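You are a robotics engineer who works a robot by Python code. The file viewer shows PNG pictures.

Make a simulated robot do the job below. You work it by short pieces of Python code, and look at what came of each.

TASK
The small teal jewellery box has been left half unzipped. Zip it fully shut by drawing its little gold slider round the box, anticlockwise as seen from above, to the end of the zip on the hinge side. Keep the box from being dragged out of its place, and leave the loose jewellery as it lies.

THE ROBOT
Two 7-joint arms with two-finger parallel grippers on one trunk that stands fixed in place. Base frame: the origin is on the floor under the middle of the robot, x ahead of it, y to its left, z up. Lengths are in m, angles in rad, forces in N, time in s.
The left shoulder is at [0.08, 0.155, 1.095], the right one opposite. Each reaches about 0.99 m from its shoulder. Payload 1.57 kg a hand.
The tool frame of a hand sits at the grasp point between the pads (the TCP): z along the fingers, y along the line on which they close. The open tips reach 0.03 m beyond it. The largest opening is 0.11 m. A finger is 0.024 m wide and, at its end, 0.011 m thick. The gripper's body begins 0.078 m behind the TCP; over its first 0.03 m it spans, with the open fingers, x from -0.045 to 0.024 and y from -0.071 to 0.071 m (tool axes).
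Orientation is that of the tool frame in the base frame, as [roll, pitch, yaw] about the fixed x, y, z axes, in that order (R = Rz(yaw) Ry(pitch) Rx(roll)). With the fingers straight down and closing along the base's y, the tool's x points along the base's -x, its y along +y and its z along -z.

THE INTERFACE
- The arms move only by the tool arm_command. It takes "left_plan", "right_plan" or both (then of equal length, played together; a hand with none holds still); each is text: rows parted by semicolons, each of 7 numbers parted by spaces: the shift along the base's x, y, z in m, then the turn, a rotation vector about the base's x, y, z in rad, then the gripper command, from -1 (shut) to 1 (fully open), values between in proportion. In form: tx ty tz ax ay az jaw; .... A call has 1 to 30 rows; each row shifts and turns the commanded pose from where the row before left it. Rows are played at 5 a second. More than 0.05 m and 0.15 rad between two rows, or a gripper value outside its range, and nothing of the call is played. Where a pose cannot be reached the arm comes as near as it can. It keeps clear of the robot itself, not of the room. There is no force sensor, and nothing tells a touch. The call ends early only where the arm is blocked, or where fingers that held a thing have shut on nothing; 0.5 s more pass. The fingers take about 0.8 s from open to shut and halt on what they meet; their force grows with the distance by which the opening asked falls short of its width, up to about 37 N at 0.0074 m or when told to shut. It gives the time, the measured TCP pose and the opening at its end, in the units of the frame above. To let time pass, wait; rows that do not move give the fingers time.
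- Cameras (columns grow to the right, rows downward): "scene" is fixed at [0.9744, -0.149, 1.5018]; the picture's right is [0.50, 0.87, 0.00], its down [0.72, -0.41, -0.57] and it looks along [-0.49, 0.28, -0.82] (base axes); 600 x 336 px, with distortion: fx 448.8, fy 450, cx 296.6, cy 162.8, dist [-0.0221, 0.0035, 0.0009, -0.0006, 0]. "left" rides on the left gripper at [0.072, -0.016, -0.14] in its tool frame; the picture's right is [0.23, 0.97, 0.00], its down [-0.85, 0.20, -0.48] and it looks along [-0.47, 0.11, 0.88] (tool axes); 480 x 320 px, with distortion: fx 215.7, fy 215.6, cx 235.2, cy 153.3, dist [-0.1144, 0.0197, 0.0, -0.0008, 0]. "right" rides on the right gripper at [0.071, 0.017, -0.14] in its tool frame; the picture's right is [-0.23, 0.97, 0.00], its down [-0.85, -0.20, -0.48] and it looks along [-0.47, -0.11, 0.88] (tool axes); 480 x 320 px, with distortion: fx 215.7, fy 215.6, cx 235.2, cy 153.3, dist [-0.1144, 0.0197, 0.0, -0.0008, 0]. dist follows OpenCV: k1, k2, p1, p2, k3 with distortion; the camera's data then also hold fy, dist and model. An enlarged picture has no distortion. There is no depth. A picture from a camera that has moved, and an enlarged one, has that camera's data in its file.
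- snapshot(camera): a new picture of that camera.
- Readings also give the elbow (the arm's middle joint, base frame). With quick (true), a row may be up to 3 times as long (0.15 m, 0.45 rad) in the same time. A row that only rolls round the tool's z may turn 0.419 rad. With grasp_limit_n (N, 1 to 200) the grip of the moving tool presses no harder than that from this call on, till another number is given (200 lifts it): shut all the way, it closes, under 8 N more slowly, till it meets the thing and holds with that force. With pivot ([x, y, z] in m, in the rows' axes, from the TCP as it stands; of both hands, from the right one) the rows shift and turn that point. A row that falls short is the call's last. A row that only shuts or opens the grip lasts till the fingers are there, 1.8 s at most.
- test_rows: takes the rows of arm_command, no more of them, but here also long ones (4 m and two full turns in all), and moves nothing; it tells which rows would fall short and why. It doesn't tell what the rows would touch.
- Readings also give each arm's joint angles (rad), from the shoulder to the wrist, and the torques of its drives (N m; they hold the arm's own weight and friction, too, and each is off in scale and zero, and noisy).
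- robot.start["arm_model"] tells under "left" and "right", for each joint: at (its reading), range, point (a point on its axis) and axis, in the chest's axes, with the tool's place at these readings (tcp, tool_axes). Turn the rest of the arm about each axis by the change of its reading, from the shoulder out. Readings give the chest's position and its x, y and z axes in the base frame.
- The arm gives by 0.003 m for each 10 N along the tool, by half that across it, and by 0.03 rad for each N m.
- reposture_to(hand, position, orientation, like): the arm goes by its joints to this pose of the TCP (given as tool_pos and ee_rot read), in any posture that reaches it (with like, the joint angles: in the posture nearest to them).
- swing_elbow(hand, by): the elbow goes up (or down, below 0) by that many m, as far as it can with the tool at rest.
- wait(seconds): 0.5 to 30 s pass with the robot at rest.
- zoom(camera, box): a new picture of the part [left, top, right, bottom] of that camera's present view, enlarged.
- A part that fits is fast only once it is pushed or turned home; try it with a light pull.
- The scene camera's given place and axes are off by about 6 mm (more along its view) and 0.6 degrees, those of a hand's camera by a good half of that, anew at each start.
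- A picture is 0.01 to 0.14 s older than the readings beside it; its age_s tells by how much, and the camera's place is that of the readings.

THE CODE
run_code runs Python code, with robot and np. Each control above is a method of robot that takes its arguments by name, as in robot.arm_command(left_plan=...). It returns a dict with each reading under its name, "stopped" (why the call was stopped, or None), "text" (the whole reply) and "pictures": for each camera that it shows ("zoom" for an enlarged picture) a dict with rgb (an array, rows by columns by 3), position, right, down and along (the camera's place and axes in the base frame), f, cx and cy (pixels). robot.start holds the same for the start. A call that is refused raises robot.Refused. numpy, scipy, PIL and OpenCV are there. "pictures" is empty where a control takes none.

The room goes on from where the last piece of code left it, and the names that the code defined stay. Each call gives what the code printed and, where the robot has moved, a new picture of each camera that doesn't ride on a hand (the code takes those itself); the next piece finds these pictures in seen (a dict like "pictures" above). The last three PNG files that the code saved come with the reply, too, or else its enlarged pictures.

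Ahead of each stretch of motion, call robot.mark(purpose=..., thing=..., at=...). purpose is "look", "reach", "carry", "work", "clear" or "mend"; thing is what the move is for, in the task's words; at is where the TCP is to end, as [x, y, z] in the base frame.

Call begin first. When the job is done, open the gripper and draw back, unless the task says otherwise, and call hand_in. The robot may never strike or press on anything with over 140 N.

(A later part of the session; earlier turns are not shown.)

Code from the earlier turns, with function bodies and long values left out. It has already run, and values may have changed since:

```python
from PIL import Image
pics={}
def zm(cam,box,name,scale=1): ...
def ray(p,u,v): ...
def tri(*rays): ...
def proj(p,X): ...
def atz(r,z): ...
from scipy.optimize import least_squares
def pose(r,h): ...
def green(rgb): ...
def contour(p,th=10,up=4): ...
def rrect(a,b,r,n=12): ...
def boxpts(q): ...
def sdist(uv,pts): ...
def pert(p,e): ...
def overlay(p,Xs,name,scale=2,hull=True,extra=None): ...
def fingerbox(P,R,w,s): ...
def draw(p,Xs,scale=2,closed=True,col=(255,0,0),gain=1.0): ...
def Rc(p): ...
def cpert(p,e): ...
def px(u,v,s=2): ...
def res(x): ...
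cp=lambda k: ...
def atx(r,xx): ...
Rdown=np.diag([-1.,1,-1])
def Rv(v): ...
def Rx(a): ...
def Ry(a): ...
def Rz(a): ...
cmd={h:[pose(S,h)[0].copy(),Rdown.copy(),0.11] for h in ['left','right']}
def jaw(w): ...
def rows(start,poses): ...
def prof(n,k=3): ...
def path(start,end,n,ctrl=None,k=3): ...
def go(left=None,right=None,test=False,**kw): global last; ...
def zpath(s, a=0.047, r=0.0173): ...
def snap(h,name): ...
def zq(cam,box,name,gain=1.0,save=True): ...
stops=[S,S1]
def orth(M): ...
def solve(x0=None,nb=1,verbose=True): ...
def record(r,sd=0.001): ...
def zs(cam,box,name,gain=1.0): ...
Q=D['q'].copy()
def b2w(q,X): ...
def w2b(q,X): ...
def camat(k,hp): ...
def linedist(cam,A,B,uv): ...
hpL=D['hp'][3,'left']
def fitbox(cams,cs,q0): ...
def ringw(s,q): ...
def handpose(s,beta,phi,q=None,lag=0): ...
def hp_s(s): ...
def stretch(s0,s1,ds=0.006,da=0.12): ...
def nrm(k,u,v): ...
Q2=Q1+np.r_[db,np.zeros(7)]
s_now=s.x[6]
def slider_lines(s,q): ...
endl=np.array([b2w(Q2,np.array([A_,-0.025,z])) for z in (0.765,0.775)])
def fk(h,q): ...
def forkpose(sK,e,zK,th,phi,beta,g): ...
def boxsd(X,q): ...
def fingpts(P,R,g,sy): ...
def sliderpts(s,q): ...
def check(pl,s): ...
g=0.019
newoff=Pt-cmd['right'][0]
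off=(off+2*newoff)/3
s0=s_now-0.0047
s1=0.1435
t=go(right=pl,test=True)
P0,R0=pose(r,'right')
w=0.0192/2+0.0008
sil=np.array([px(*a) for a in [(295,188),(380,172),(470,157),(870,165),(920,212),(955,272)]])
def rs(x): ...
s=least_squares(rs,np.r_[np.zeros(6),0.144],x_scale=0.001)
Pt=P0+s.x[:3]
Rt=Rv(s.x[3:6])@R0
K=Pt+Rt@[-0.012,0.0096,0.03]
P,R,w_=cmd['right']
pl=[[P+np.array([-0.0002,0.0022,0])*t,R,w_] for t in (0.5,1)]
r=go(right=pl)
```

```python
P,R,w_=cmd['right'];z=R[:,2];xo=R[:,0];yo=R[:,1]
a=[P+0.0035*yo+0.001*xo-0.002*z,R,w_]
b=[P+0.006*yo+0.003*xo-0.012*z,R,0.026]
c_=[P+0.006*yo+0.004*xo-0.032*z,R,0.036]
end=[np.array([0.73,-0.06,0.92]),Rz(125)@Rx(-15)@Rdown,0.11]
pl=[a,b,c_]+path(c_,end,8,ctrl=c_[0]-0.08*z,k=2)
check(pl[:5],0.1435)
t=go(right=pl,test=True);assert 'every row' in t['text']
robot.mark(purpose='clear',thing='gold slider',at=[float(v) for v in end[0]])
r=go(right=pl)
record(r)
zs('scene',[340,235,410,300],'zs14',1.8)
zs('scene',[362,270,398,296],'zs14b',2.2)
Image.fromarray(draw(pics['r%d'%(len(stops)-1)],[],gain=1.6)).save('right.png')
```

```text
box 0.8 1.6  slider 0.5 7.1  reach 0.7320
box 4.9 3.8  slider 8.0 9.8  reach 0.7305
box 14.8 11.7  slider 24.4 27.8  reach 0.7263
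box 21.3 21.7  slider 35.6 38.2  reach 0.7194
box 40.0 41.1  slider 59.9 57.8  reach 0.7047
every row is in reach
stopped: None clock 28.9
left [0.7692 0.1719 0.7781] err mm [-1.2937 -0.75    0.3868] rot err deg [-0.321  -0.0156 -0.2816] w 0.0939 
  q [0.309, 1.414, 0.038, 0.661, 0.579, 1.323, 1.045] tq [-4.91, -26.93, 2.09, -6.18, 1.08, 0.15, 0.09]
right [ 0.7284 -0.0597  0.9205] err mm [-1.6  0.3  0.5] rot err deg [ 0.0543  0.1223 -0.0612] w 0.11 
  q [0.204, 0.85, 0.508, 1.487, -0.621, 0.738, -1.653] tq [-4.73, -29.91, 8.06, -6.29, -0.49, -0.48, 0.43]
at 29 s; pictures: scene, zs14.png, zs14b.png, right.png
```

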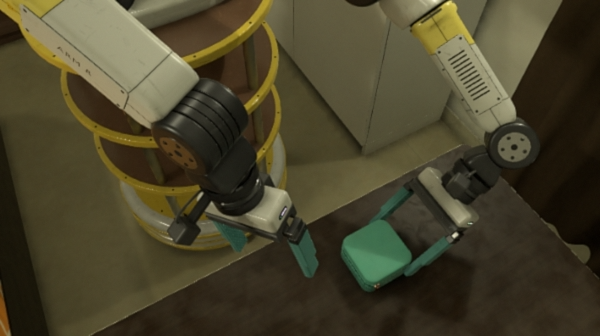

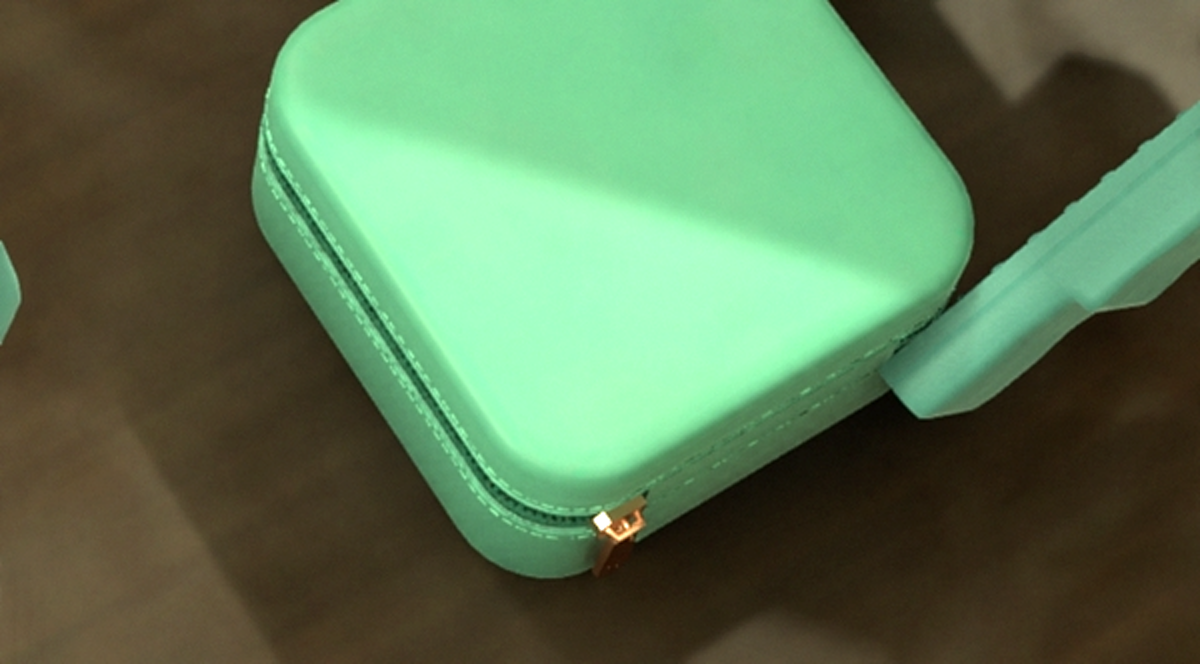

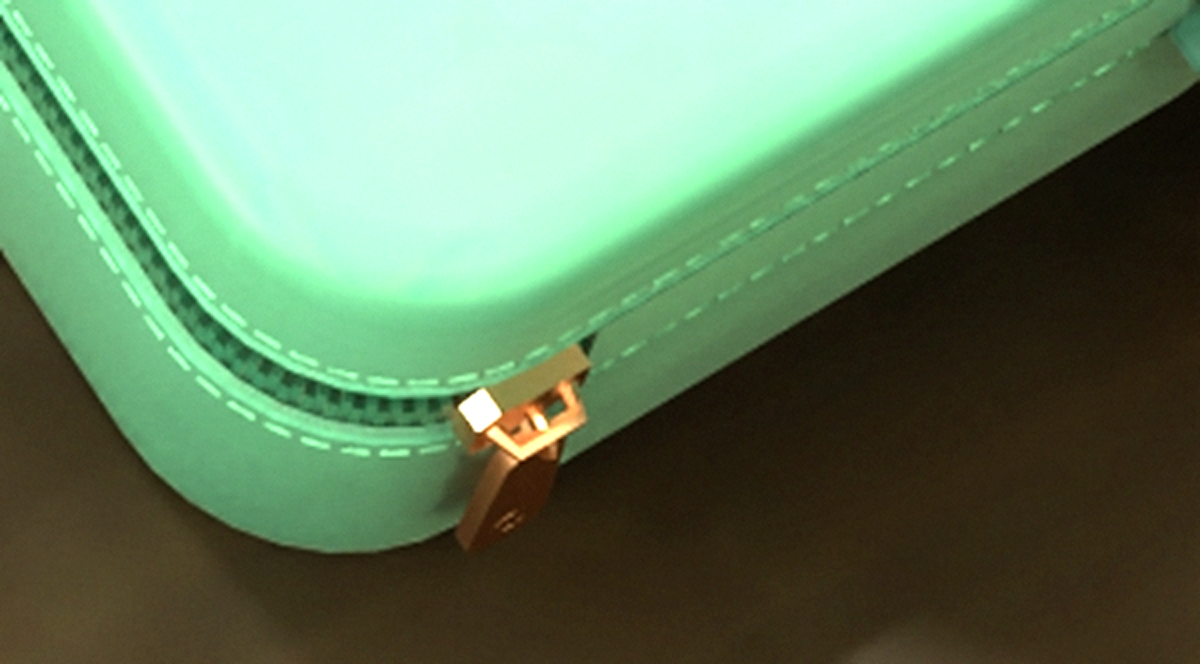

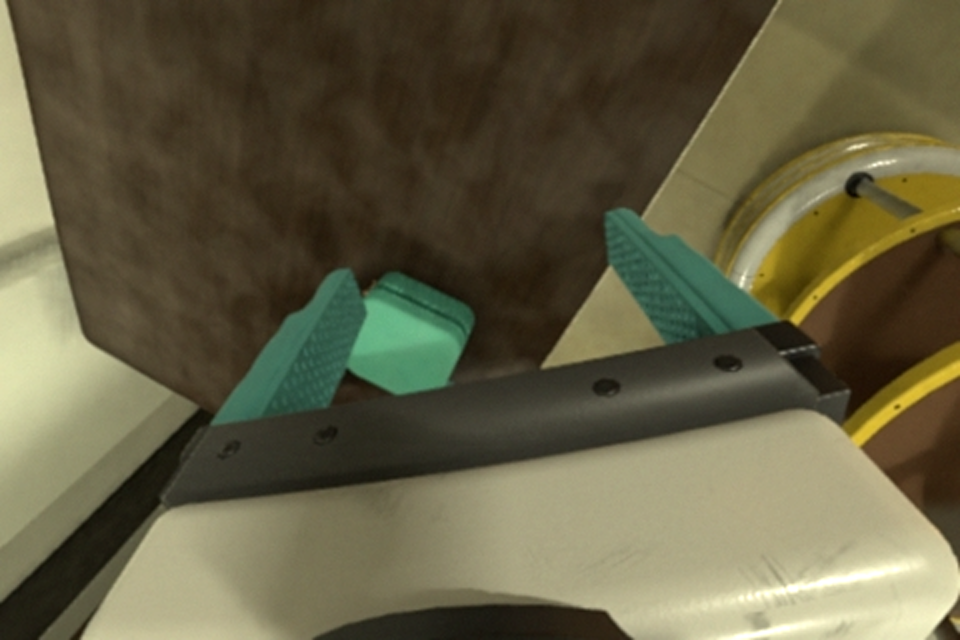

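```python
P,R,_=cmd['left'];z=R[:,2]
end=[P-0.10*z+[-0.04,0,0.06],R,0.11]
pl=[[P,R,0.11]]+path([P,R,0.11],end,7,ctrl=P-0.08*z)
t=go(left=pl,test=True);assert 'every row' in t['text']
robot.mark(purpose='clear',thing='teal jewellery box',at=[float(v) for v in end[0]])
r=go(left=pl)
record(r)
zs('scene',[332,215,422,297],'zs15',1.5)
zs('right',[170,128,245,190],'zr15',1.8)
c=contour(pics['zs15']);cs_=camat('zs15',None);c=c[np.abs(sdist(proj(cs_,boxpts(Q2)),c))<3][::10]
print('box shift from start',fitbox([cs_],[c],Q))
```

```text
every row is in reach
stopped: None clock 32.2
left [0.7293 0.2449 0.9101] err mm [-1.1937  1.5394  1.6761] rot err deg [-0.3208  0.0652 -0.3629] w 0.1097 
  q [0.396, 1.093, 0.03, 0.923, 0.56, 1.414, 1.014] tq [-4.74, -25.36, 1.17, -6.47, 1.04, 0.42, 0.22]
right [ 0.7288 -0.0598  0.921 ] err mm [-1.2  0.2  1. ] rot err deg [ 0.0543  0.1223 -0.0612] w 0.11 
  q [0.204, 0.85, 0.508, 1.485, -0.62, 0.74, -1.655] tq [-4.71, -30.18, 7.34, -6.61, -0.33, -0.44, 0.39]
box shift from start (array([-0.0009, -0.0003,  0.0039]), np.float64(0.17903038090727819))
at 32 s; pictures: scene, zs15.png, zr15.png
```

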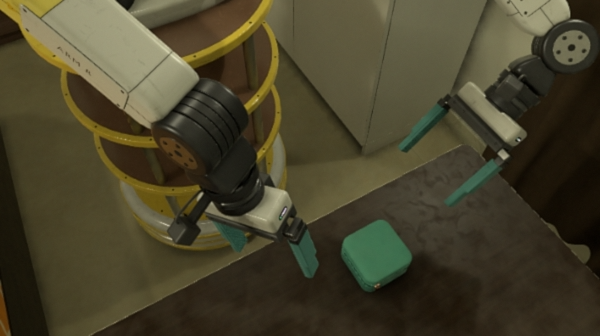

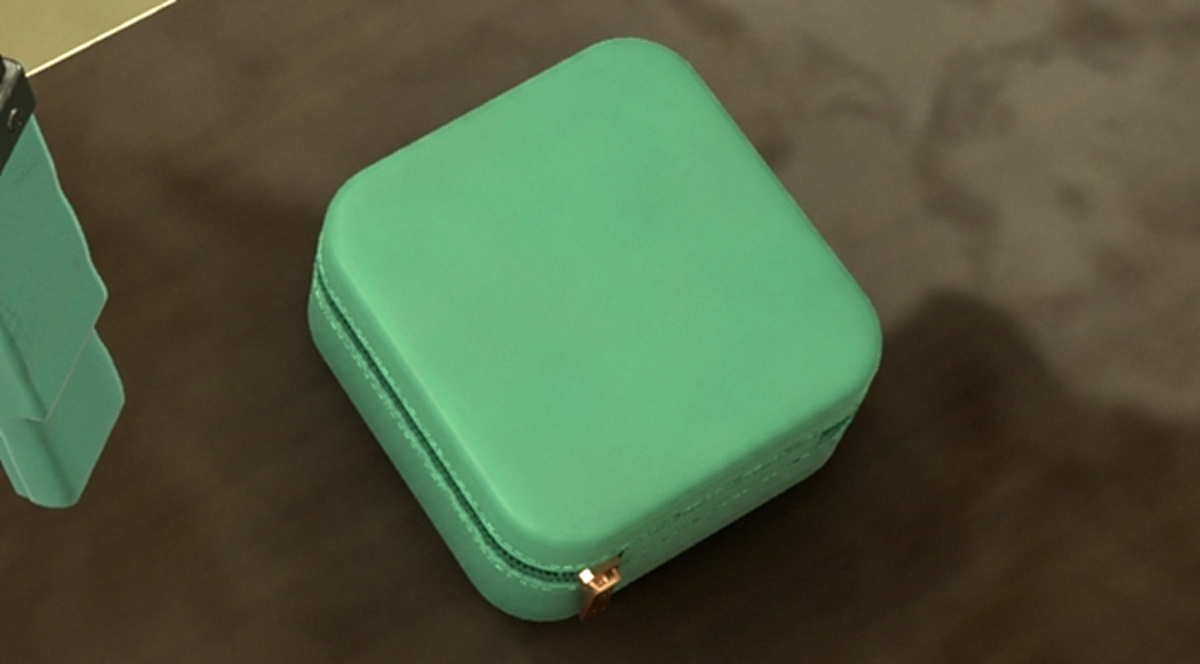

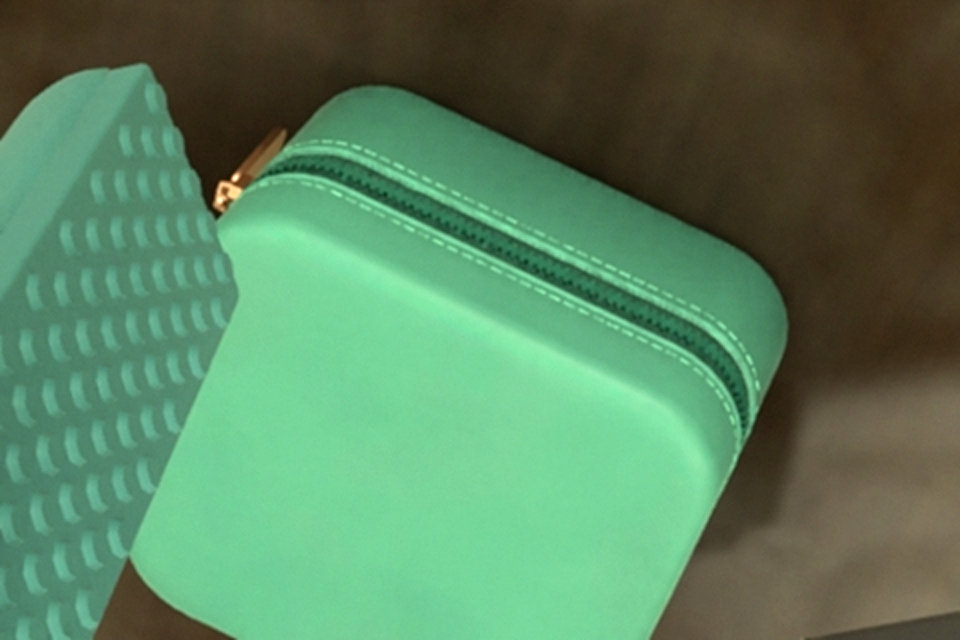

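Request:
hand_in()

```text
Handed in.
```

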